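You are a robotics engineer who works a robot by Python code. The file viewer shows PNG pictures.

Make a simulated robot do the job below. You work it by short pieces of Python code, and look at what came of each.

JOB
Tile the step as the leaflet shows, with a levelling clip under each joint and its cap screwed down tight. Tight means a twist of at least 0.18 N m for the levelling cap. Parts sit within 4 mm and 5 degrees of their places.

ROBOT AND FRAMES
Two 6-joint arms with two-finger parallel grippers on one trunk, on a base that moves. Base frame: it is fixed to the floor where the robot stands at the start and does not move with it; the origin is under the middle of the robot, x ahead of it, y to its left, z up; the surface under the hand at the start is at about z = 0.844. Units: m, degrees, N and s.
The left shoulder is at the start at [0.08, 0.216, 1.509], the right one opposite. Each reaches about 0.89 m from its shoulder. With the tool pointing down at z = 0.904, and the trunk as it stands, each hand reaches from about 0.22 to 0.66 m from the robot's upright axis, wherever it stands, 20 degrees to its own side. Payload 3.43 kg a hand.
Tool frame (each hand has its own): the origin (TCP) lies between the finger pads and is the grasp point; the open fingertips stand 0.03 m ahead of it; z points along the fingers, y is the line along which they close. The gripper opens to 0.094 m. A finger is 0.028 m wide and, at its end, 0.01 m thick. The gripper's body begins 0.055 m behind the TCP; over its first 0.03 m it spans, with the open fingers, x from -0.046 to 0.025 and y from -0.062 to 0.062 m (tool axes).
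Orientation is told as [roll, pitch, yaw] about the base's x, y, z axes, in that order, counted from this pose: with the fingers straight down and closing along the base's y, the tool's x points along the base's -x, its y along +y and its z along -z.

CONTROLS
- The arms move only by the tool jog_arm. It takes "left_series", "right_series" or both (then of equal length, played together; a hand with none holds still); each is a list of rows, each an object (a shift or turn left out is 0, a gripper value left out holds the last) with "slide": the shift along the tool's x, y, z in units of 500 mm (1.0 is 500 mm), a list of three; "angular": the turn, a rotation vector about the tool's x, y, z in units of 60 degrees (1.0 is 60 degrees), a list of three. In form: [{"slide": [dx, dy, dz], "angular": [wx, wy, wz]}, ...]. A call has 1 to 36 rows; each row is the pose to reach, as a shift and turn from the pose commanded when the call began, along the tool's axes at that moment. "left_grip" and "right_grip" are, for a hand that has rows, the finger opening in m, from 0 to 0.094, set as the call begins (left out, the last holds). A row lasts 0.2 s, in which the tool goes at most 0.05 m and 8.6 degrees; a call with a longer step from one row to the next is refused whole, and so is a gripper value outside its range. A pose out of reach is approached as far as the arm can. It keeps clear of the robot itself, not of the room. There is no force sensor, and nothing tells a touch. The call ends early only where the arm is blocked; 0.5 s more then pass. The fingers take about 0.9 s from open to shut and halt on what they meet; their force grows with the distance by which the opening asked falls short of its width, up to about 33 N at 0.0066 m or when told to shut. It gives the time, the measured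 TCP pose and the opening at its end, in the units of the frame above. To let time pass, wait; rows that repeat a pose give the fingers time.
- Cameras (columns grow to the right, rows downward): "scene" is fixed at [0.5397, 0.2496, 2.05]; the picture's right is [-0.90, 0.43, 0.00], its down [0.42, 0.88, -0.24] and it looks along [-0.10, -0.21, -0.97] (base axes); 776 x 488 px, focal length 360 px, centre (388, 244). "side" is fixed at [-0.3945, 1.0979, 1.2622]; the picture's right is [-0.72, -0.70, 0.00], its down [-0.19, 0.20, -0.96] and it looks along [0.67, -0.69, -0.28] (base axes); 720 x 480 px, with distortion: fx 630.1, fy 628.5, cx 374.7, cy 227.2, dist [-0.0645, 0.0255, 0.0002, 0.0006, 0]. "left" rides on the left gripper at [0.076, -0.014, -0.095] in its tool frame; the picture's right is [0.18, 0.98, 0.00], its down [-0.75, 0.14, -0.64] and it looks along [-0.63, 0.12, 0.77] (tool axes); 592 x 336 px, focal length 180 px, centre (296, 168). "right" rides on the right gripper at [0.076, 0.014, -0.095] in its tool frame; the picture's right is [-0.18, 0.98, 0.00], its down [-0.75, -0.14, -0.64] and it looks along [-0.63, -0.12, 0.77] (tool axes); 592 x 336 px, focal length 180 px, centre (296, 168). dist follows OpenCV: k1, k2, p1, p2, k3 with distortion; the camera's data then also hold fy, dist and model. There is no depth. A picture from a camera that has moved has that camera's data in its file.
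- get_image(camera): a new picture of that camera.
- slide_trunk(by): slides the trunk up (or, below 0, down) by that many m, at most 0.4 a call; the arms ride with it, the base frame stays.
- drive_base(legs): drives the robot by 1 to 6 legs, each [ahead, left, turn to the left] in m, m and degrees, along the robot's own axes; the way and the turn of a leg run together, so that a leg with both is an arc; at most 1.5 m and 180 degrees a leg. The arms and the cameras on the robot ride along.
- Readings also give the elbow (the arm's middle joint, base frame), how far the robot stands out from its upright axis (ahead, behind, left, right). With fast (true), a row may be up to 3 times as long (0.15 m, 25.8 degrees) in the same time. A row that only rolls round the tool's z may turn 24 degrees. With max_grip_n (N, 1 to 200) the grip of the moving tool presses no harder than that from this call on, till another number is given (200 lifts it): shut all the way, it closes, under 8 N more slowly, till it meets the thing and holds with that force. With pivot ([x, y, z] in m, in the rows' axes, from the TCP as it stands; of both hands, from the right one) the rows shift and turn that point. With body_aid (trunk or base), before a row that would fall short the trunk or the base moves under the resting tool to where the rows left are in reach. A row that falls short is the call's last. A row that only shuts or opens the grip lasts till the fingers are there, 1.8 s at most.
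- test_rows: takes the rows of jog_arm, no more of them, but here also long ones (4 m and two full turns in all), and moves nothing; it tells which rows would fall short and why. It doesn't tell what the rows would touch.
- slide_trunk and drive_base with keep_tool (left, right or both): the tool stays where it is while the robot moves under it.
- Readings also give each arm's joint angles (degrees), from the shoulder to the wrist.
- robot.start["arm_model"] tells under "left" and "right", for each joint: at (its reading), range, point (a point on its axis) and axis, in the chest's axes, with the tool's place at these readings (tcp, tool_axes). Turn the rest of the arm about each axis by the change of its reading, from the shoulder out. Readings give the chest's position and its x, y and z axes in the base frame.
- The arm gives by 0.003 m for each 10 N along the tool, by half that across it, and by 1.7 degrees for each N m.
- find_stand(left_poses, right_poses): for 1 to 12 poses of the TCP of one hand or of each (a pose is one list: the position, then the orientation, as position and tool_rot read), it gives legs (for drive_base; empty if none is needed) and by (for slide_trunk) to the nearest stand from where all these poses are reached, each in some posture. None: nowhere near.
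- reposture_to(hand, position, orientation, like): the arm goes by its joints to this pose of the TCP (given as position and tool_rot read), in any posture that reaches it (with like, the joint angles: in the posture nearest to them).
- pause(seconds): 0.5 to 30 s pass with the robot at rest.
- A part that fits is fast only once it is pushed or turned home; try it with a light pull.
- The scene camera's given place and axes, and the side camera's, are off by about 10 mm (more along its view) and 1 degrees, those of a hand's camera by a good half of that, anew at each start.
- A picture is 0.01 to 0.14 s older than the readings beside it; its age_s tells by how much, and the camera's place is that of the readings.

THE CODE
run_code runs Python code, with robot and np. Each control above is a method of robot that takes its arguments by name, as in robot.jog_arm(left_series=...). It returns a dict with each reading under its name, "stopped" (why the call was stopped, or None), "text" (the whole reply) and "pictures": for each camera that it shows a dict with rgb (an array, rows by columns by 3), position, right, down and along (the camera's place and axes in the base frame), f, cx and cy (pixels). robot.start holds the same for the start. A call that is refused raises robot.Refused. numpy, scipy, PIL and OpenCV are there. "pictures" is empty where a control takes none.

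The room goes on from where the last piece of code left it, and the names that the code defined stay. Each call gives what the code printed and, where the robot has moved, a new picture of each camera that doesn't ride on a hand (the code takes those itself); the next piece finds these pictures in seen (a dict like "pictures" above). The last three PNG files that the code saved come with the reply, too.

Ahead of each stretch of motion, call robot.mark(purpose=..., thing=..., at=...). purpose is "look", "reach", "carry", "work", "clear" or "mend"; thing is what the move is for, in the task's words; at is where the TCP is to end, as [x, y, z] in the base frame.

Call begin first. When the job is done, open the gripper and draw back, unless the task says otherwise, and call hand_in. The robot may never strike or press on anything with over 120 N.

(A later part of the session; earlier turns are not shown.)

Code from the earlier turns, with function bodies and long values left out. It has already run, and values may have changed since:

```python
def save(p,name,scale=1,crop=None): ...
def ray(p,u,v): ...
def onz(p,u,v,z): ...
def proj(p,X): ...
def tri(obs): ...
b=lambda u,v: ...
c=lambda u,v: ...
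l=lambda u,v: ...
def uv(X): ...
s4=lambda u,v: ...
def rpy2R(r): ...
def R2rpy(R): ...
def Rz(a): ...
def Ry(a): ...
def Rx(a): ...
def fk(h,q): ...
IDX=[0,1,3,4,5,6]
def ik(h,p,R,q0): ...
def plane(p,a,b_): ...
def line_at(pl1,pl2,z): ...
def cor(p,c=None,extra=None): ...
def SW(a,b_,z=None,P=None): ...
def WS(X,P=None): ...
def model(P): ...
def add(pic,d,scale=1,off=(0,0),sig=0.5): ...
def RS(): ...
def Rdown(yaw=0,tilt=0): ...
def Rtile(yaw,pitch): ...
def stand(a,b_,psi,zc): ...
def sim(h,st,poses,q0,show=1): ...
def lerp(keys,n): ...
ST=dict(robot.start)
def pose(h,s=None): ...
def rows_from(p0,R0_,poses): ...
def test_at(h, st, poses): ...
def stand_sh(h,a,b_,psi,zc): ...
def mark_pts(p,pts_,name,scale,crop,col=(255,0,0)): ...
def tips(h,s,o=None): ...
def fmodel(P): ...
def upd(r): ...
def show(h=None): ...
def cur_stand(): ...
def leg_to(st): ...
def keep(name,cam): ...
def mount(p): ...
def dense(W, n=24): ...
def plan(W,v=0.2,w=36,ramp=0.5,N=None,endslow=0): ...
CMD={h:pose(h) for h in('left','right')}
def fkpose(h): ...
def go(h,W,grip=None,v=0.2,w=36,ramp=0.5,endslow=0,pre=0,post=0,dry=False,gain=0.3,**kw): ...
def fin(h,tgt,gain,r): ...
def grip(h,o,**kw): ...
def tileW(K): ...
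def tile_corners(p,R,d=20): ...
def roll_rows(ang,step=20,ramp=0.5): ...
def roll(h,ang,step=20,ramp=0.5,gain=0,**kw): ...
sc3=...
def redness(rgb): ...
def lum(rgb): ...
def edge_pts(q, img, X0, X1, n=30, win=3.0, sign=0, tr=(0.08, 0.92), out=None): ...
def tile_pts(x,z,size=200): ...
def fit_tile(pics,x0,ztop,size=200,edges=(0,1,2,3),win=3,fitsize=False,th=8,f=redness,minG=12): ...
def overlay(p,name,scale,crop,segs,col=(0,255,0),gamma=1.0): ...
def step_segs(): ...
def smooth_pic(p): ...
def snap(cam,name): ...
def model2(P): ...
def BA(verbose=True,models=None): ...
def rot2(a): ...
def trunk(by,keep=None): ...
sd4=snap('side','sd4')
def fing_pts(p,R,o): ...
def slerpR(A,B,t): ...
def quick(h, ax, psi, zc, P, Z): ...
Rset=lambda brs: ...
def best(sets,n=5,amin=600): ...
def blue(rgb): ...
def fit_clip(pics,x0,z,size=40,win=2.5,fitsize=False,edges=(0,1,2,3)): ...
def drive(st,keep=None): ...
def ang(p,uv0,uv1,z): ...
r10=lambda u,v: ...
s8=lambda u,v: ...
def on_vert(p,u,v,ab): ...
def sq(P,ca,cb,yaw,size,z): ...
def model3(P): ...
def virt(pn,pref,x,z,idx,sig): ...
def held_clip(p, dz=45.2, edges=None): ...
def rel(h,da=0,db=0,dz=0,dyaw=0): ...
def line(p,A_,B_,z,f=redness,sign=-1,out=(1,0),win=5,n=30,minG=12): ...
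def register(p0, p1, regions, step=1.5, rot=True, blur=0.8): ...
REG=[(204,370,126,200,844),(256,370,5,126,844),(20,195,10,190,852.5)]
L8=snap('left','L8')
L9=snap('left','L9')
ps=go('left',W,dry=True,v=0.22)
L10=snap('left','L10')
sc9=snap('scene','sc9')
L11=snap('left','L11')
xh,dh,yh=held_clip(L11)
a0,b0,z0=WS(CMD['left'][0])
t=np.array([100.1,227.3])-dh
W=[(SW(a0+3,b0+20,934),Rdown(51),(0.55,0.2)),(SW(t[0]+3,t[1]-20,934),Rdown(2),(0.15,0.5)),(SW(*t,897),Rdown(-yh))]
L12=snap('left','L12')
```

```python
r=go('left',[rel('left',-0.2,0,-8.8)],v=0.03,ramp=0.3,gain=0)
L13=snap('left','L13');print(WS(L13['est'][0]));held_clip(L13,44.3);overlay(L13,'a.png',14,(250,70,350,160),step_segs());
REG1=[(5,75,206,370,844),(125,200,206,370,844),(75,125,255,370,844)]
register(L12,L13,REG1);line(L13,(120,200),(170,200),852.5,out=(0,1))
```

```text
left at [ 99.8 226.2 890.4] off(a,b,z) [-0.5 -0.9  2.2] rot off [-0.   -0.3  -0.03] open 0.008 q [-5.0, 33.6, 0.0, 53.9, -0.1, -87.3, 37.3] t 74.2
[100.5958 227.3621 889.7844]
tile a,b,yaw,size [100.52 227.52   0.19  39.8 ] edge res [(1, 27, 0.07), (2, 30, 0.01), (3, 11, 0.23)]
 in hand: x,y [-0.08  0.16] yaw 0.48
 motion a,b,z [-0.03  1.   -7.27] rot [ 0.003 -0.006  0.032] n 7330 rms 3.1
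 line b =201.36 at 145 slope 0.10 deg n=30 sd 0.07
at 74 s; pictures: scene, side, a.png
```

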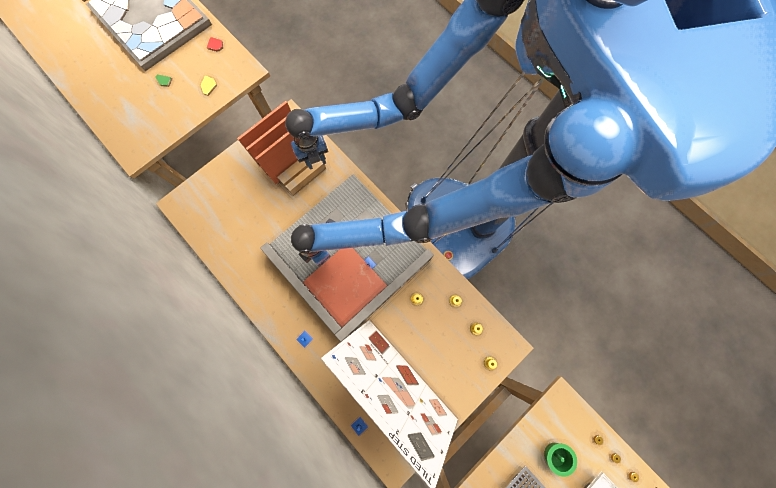

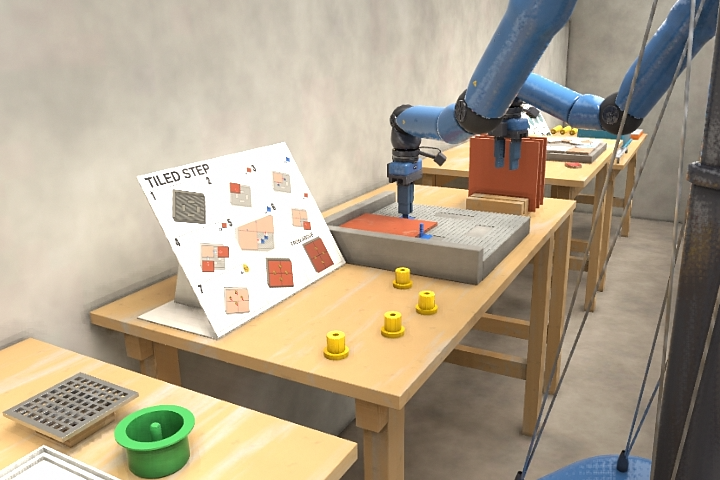

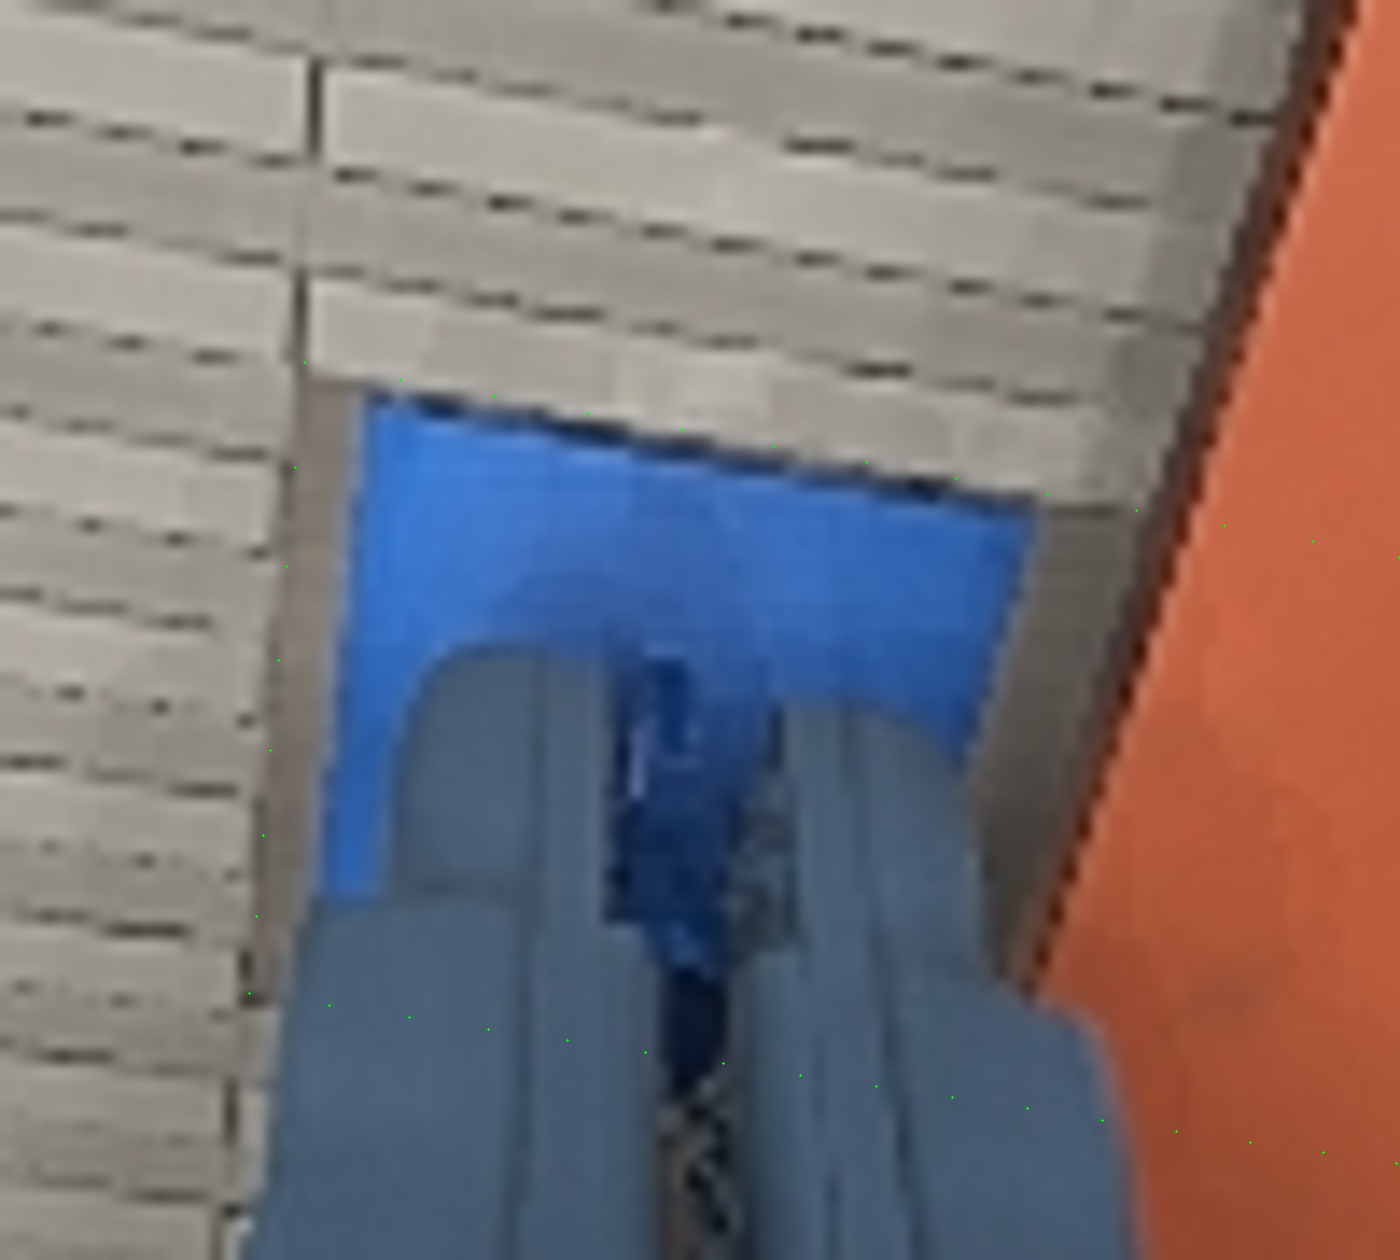

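```python
robot.mark(purpose='work',thing='levelling clip',at=SW(100,202,889).tolist())
r=go('left',[rel('left',-0.7,-5,0.5),rel('left',-0.7,-26.3,0.5)],v=0.03,ramp=0.4,gain=0)
L14=snap('left','L14');print(WS(L14['est'][0]));overlay(L14,'a.png',14,(250,70,350,160),step_segs());
register(L13,L14,REG1);e=line(L14,(128,200),(170,200),852.5,out=(0,1));line(L14,(104,222),(118,222),845,f=blue,out=(0,1));line(L14,(120,205),(120,220),845,f=blue,out=(1,0))
```

```text
left at [ 99.9 202.8 888.4] off(a,b,z) [ 0.3  2.  -0.3] rot off [-0.2  -0.3  -0.23] open 0.008 q [-2.7, 30.4, 0.0, 59.3, 0.0, -89.4, 35.0] t 76.0
[ 99.7128 202.7992 888.8734]
 motion a,b,z [ -1.29 -24.76  -0.26] rot [-0.152 -0.25   0.051] n 6952 rms 4.3
 line b =201.60 at 149 slope 0.16 deg n=30 sd 0.07
 line b =222.80 at 111 slope -0.14 deg n=30 sd 0.13
 line a =119.99 at 212 slope 0.38 deg n=30 sd 0.13
at 76 s; pictures: scene, side, a.png
```

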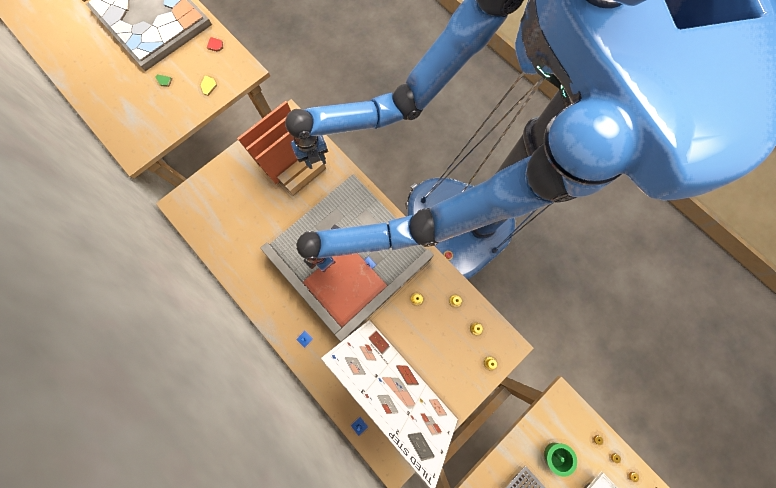

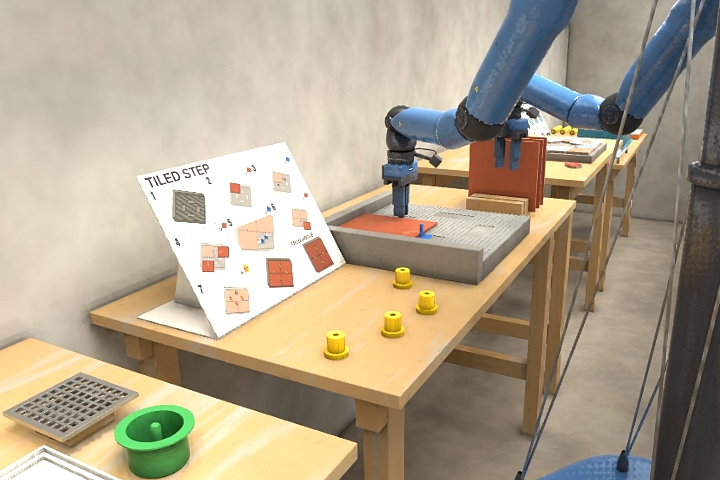

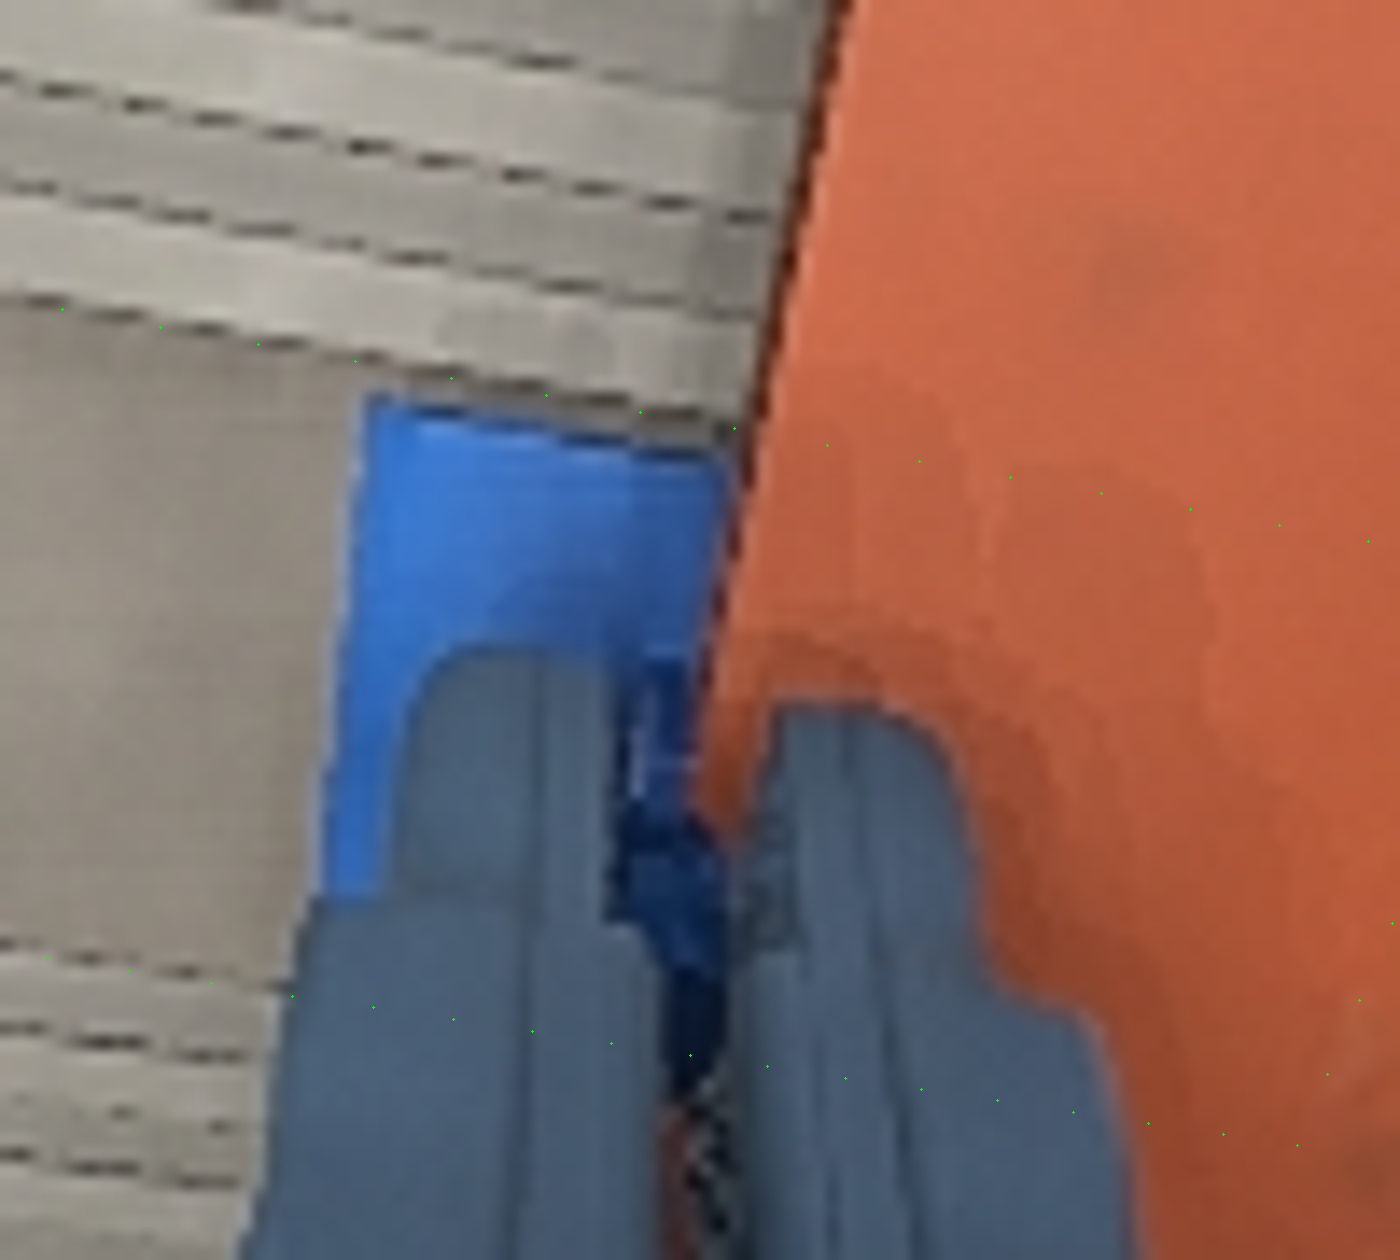

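```python
def go2(WL,WR,gl=None,gr=None,v=0.2,w=38,ramp=0.5,endslow=0,dry=False,gain=0,prel=0,prer=0):
    pl=[CMD['left']]*prel+plan([CMD['left']]+WL,v,w,ramp,endslow=endslow);pr=[CMD['right']]*prer+plan([CMD['right']]+WR,v,w,ramp,endslow=endslow)
    n=max(len(pl),len(pr));pl+=[pl[-1]]*(n-len(pl));pr+=[pr[-1]]*(n-len(pr))
    a=dict(left_series=rows_from(*CMD['left'],pl),right_series=rows_from(*CMD['right'],pr))
    if dry: print(n,robot.test_rows(**a)['text']);return pl,pr
    if gl is not None: a['left_grip']=gl
    if gr is not None: a['right_grip']=gr
    r=upd(robot.jog_arm(**a));fin('left',pl[-1],gain,r);fin('right',pr[-1],gain,r);return r
a0,b0,z0=WS(CMD['left'][0])
WL=[(SW(a0,b0+1,940),Rdown(0),(0.4,0.3)),(SW(85,85,965),Rdown(-70))]
WR=[(SW(258,478,1052),Rdown(35),(0.3,0.4)),(SW(251.5,556,1058),Rdown(0))]
pl,pr=go2(WL,WR,dry=True)
print(sim('right',cur_stand(),pr,ST['right_joint angles'],0)[:,5].min(),[fing_pts(p,R,0.036)[:,1:].round()[[np.argmax(fing_pts(p,R,.036)[:,1])]].tolist()+[round(p[2]*1000-30)] for p,R in pr])
print(sim('left',cur_stand(),pl,ST['left_joint angles'],0)[:,5].min())
```

```text
13 every row is in reach
-113.24447097708915 [[[475.0, 978.0], 953], [[481.0, 988.0], 963], [[490.0, 1002.0], 977], [[499.0, 1017.0], 992], [[508.0, 1032.0], 1007], [[519.0, 1042.0], 1017], [[533.0, 1047.0], 1022], [[549.0, 1050.0], 1025], [[565.0, 1051.0], 1026], [[580.0, 1052.0], 1027], [[589.0, 1053.0], 1028], [[591.0, 1053.0], 1028], [[591.0, 1053.0], 1028]]
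-107.98078679469059
at 76 s; pictures: scene, side
```

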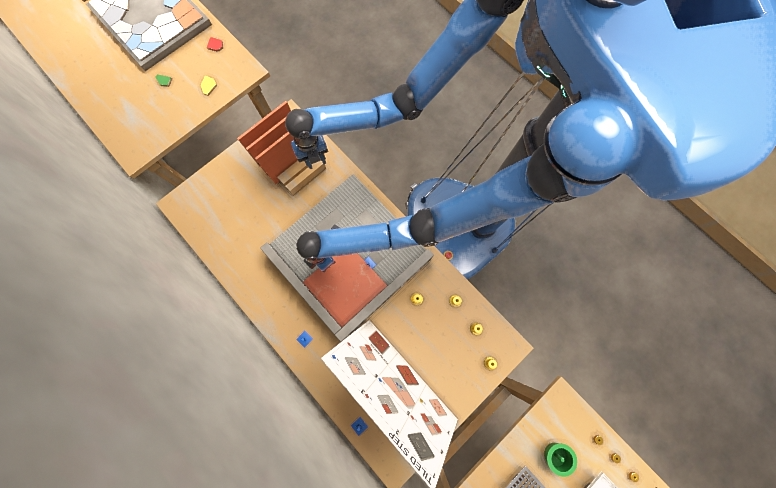

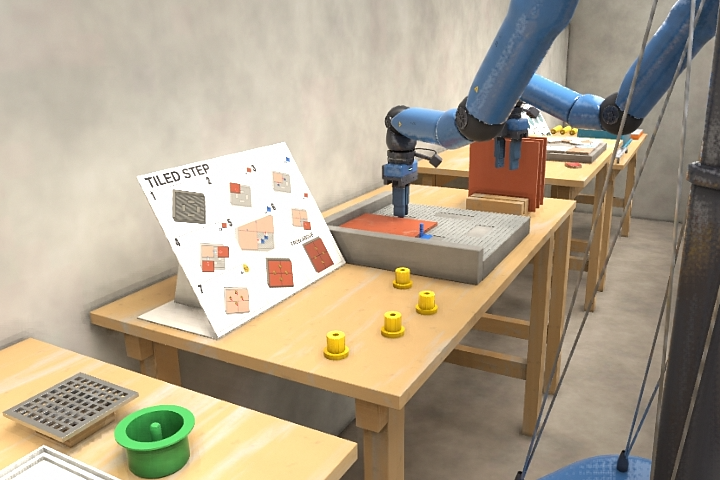

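```python
robot.mark(purpose='clear',thing='levelling clip',at=SW(85,85,965).tolist())
r=grip('left',0.03)
robot.mark(purpose='reach',thing='tile',at=SW(251.5,556,990).tolist())
r=go2(WL,WR,gr=0.034,endslow=0.2)
R12=snap('right','R12');print(WS(R12['est'][0]));save(R12,'a.png',2.5)
L15=snap('left','L15');overlay(L15,'b.png',2.5,(0,0,592,336),step_segs());
def rack_tile(p,b0):
    b1=line(p,(285,b0+4),(325,b0+4),1012,out=(0,1),win=7,f=lambda r_:r_[...,0].astype(float)-0.5*r_[...,2]);b2=line(p,(285,b0-4),(325,b0-4),1012,out=(0,-1),win=7,f=lambda r_:r_[...,0].astype(float)-0.5*r_[...,2]);return (b1+b2)/2
print(rack_tile(R12,556))
```

```text
left at [100.5 201.3 887.1] off(a,b,z) [ 1.   0.4 -1.6] rot off [ 0.2   0.1  -0.03] open 0.03 q [-2.6, 30.8, 0.0, 58.5, -0.1, -89.4, 35.0] t 77.0
left at [ 83.7  84.3 963. ] off(a,b,z) [-1.3 -0.7 -2. ] rot off [0.12 0.26 0.1 ] open 0.03 q [9.6, 23.3, 0.0, 84.3, 0.0, -107.8, -47.0] t 80.1
right at [ 252.7  555.1 1058.6] off(a,b,z) [ 1.2 -0.9  0.6] rot off [-0.1 -0.1 -0.2] open 0.0336 q [-2.6, 45.1, 0.0, 63.7, -0.1, -108.6, -29.8] t 80.1
[ 251.4057  555.1735 1059.0865]
 line b =562.50 at 305 slope 0.03 deg n=30 sd 0.08
 line b =554.92 at 305 slope 0.03 deg n=30 sd 0.05
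558.711534572374
at 80 s; pictures: scene, side, a.png, b.png
```

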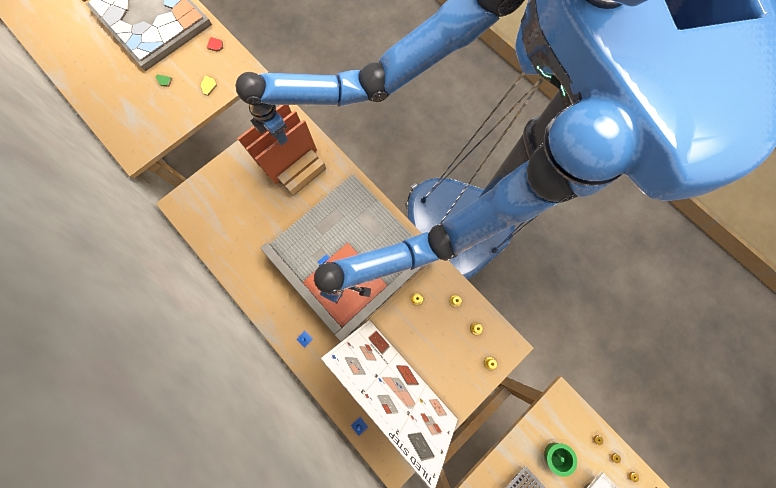

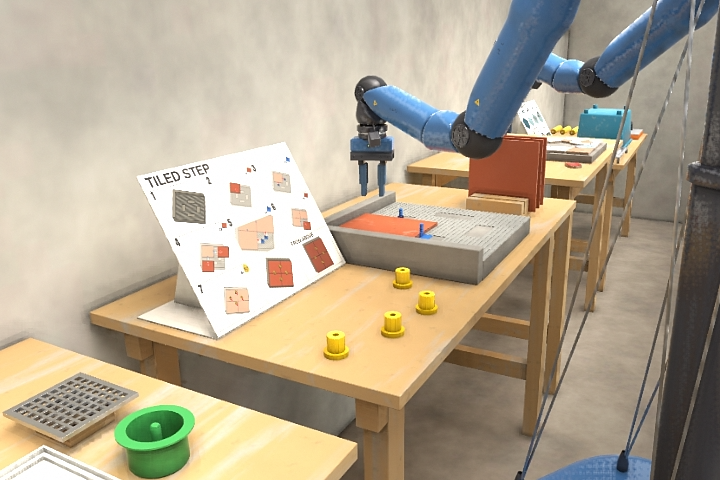

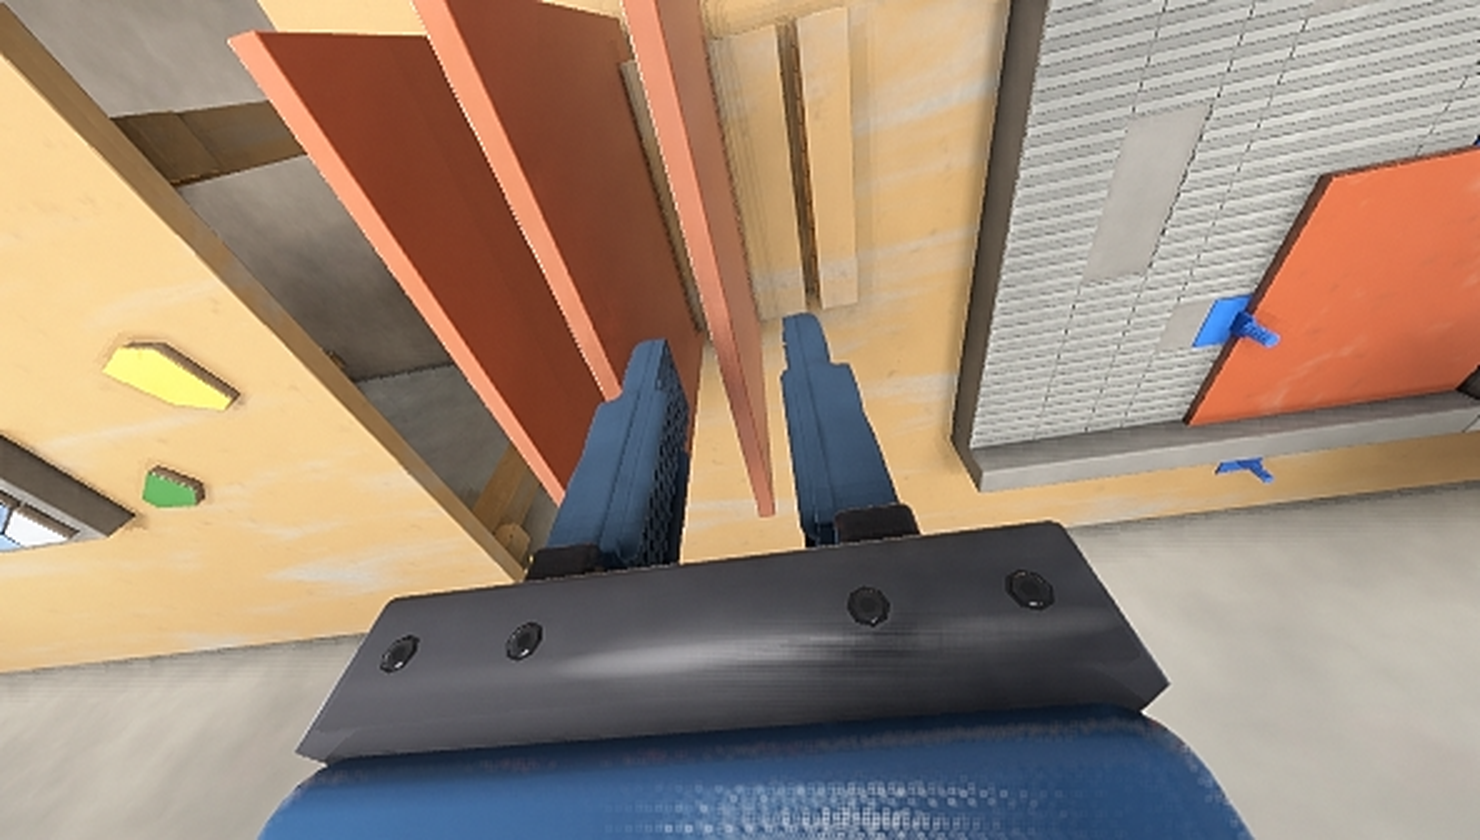

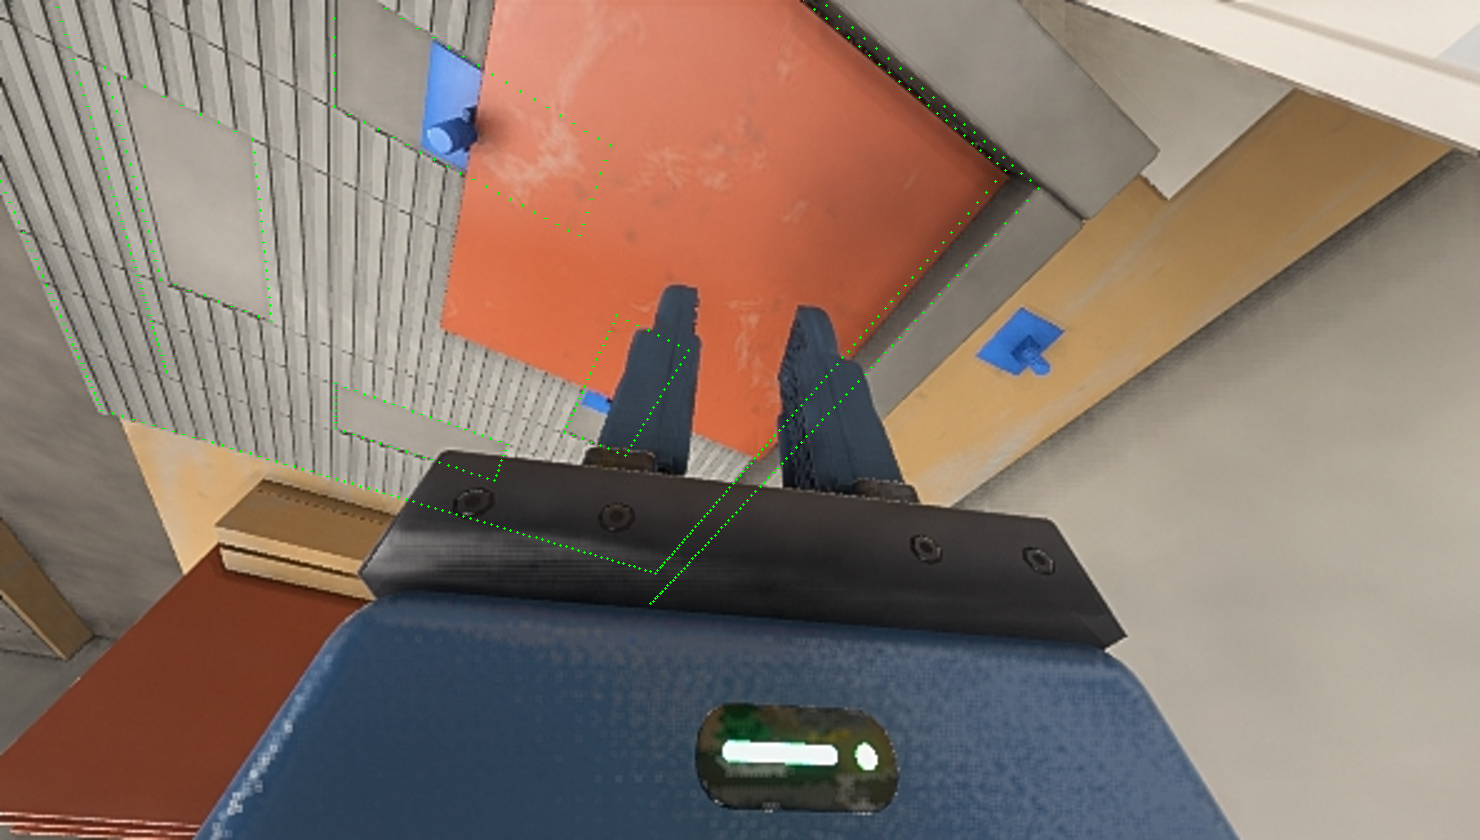

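```python
overlay(L15,'a.png',11,(310,0,440,110),[(SW(0,0,852.5),SW(200,0,852.5)),(SW(0,0,874),SW(200,0,874)),(SW(0,0,852.5),SW(0,200,852.5))],gamma=0.6)
print(WS(cor(L15)['position']))
line(L15,(10,0),(90,0),852.5,out=(0,-1));line(L15,(110,200),(190,200),852.5,out=(0,1));line(L15,(0,10),(0,70),852.5,out=(-1,0));line(L15,(200,130),(200,190),852.5,out=(1,0))
line(L15,(10,0),(90,0),874,out=(0,-1),f=lum,sign=1)
```

```text
[ 122.4483   19.1233 1064.2351]
 line b =1.30 at 50 slope 0.05 deg n=30 sd 0.06
 line b =201.55 at 150 slope 0.18 deg n=30 sd 0.20
 line a =0.51 at 40 slope -0.29 deg n=30 sd 0.09
 line a =199.69 at 160 slope -0.01 deg n=30 sd 0.13
 line b =-1.67 at 50 slope 0.22 deg n=30 sd 0.17
at 80 s; pictures: a.png
```

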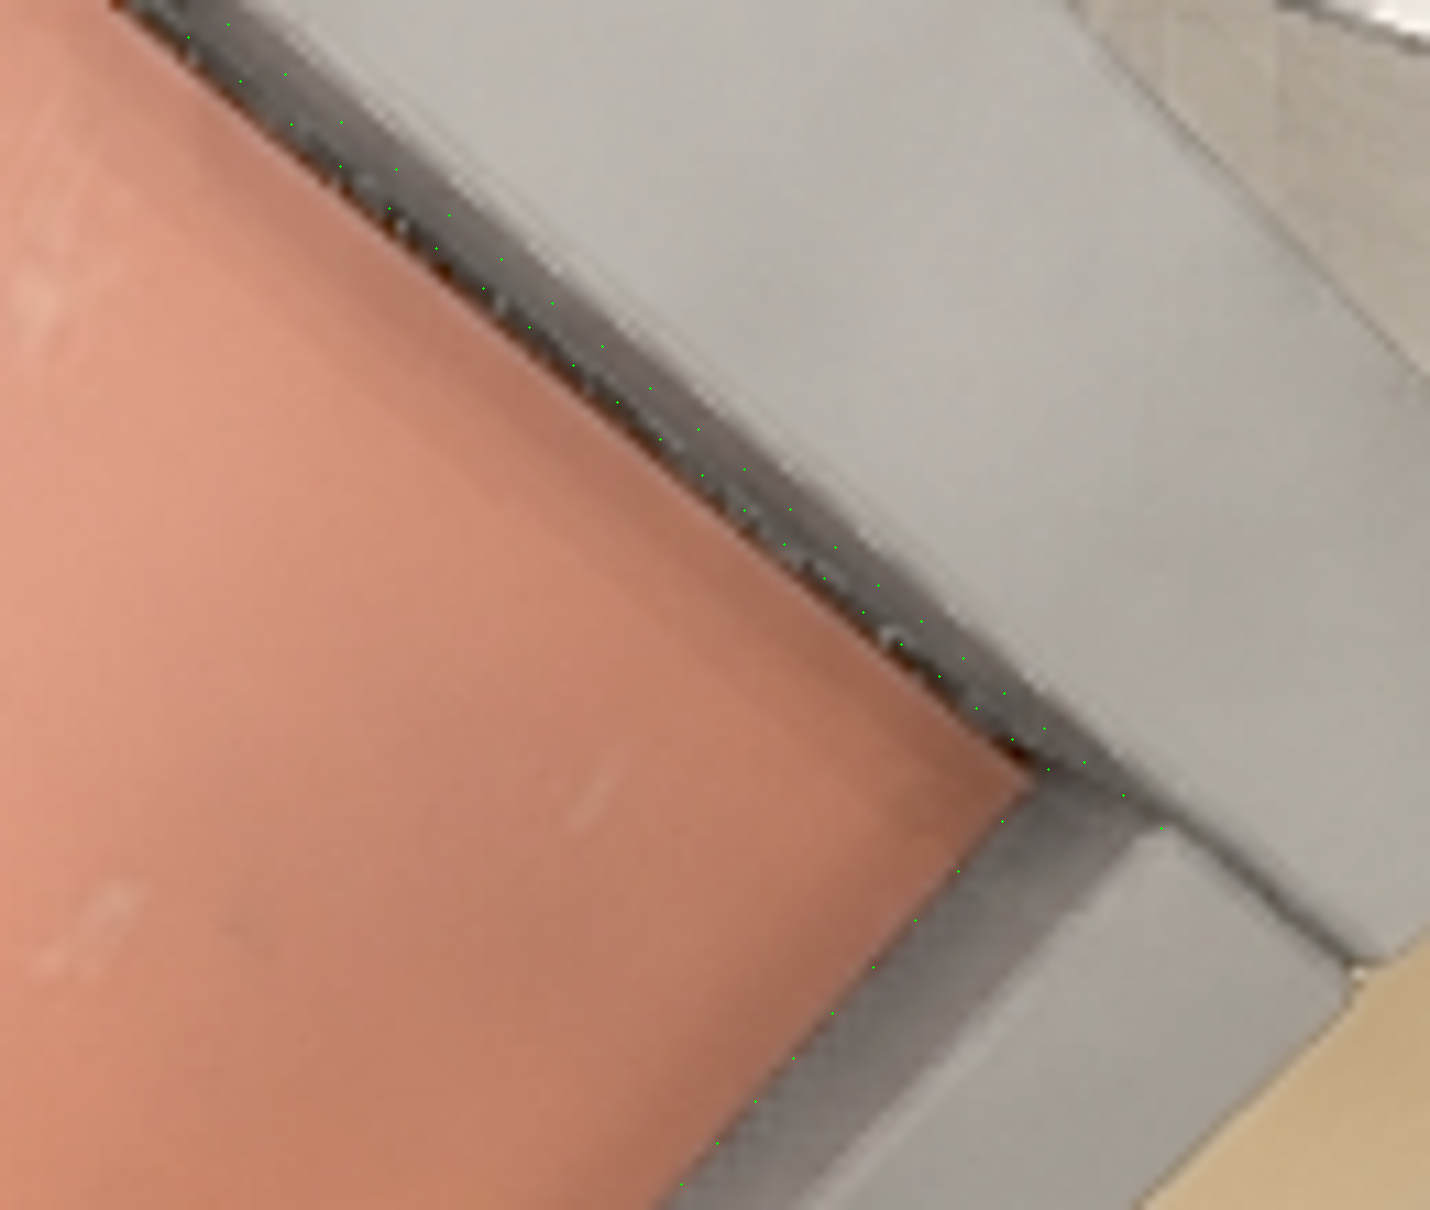

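```python
r=go('right',[(SW(251.5,558,1035),Rdown(0)),(SW(251.5,558,990),Rdown(0))],v=0.12,gain=0)
r=grip('right',0.0)
from scipy.interpolate import PchipInterpolator
def carryW(b0,bl,a0=251.5,al=416,zl=868):
    K=np.array([(a0,b0-25,1054,-4,3),(265,b0-75,1050,-22,13),(305,(b0-75+bl)/2+25,1015,-52,35),(365,bl+45,950,-78,62),(405,bl+6,895,-88,84),(al,bl,zl,-90,90)],float)
    f=PchipInterpolator(np.arange(len(K)),K);W=[(SW(a0,b0,1052),Rtile(0,0),(0.25,0.5))]
    return W+[(SW(*k[:3]),Rtile(k[3],k[4])) for k in f(np.linspace(0,len(K)-1,11))]
W=carryW(558,316)
ps=go('right',W,dry=True,v=0.18,w=34,ramp=0.8)
Q=sim('right',cur_stand(),ps,ST['right_joint angles'],0)
for (p,R),q in list(zip(ps,Q))[::2]:
    C=np.array([WS(c_) for c_ in tile_corners(p,R)]);print(WS(p).round(),'minz',C[:,2].min().round(),'b',C[:,1].min().round(),C[:,1].max().round(),'a',C[:,0].min().round(),'xtilt %.1f'%np.degrees(np.arcsin(R[2,0])),q[IDX].round())
```

```text
right at [251.1 556.8 989.2] off(a,b,z) [-0.4 -1.2 -0.8] rot off [-0.1  0.  -0.2] open 0.0336 q [-2.4, 43.8, 0.0, 53.5, -0.1, -97.1, -30.0] t 81.6
right at [250.9 557.  988.8] off(a,b,z) [-0.6 -1.  -1.2] rot off [-0.1 -0.1 -0.1] open 0.0124 q [-2.4, 43.9, 0.0, 53.3, -0.1, -97.0, -30.0] t 82.6
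25 rows every row is in reach
[251. 558. 992.] minz 812.0 b 558.0 558.0 a 152.0 xtilt -0.0 [ -2.  44.  54.   0. -98. -30.]
[ 251.  558. 1027.] minz 847.0 b 558.0 558.0 a 152.0 xtilt -0.0 [  -2.   44.   59.    0. -104.  -30.]
[ 254.  520. 1053.] minz 874.0 b 491.0 536.0 a 152.0 xtilt -0.1 [  -4.   42.   67.    5. -112.  -19.]
[ 263.  489. 1050.] minz 874.0 b 421.0 527.0 a 156.0 xtilt -0.2 [  -4.   38.   75.   13. -114.   -4.]
[ 275.  465. 1042.] minz 871.0 b 364.0 522.0 a 159.0 xtilt -0.3 [  -2.   32.   82.   21. -112.    9.]
[ 290.  444. 1029.] minz 868.0 b 317.0 517.0 a 160.0 xtilt -0.4 [  -1.   24.   91.   28. -107.   20.]
[ 307.  423. 1013.] minz 866.0 b 281.0 509.0 a 162.0 xtilt -0.4 [  0.  15.  98.  34. -98.  29.]
[326. 401. 993.] minz 864.0 b 254.0 496.0 a 168.0 xtilt -0.4 [  1.   4. 105.  38. -85.  34.]
[348. 378. 969.] minz 864.0 b 237.0 478.0 a 178.0 xtilt -0.3 [  1.  -7. 108.  44. -68.  33.]
[371. 355. 942.] minz 867.0 b 227.0 456.0 a 192.0 xtilt -0.2 [ -1. -16. 106.  56. -47.  24.]
[393. 333. 912.] minz 873.0 b 219.0 434.0 a 210.0 xtilt -0.1 [ -5. -22.  96.  91. -31.  -9.]
[412. 318. 880.] minz 873.0 b 216.0 418.0 a 231.0 xtilt -0.0 [-10. -21.  82. 136. -35. -53.]
[416. 316. 868.] minz 868.0 b 216.0 416.0 a 236.0 xtilt 0.0 [-11. -20.  76. 144. -39. -60.]
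at 83 s; pictures: scene, side
```

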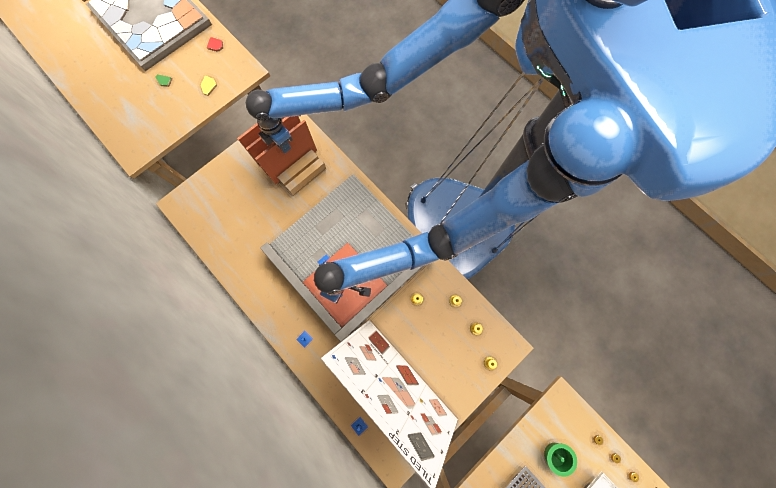

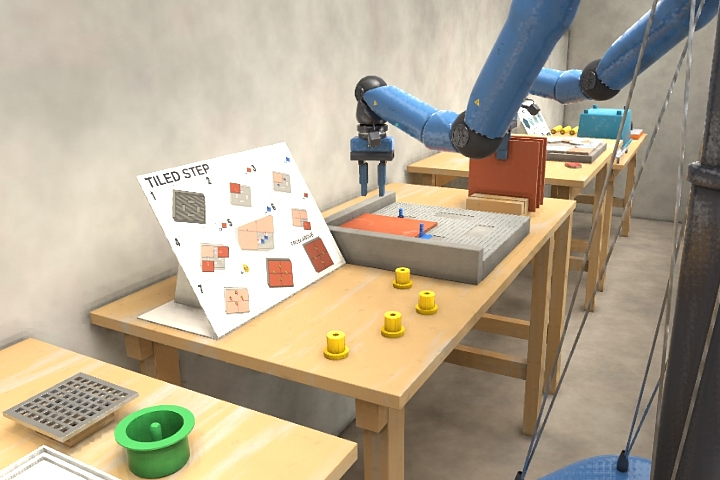

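```python
Xb,e=tri([(cor(sc3),250+247/6,150+249/6),(cor(sd4),400+398/6,170+172/6)]);print(WS(Xb),e)
assert WS(Xb)[2]<858
W[0]=(SW(251.5,558,1055),Rtile(0,0),(0.2,0.5))
robot.mark(purpose='carry',thing='tile',at=SW(416,314,850).tolist())
r=go('right',W,v=0.18,w=34,ramp=0.8,endslow=0.6,gain=0)
R13=snap('right','R13');print(WS(R13['est'][0]));save(R13,'a.png',2.5)
sc10=snap('scene','sc10');save(sc10,'b.png',6,(250,130,480,330));x=fit_tile([sc10],(338,316,0),869)
L16=snap('left','L16');save(L16,'c.png',2.5)
```

```text
[173.8995 475.6628 851.4765] [0.0002 0.0002]
right at [415.2 313.4 870.1] off(a,b,z) [-0.8 -2.6  2.1] rot off [ 0.2  1.  -0.1] open 0.0124 q [-11.5, -20.3, 0.0, 78.0, 143.6, -37.0, -59.8] t 88.8
[414.2956 314.579  870.236 ]
tile a,b,yaw,size [338.72 313.9    0.26 200.  ] edge res [(0, 30, -0.7), (1, 30, 0.94), (2, 24, -0.91), (3, 30, 0.48)]
at 89 s; pictures: scene, side, a.png, b.png, c.png
```

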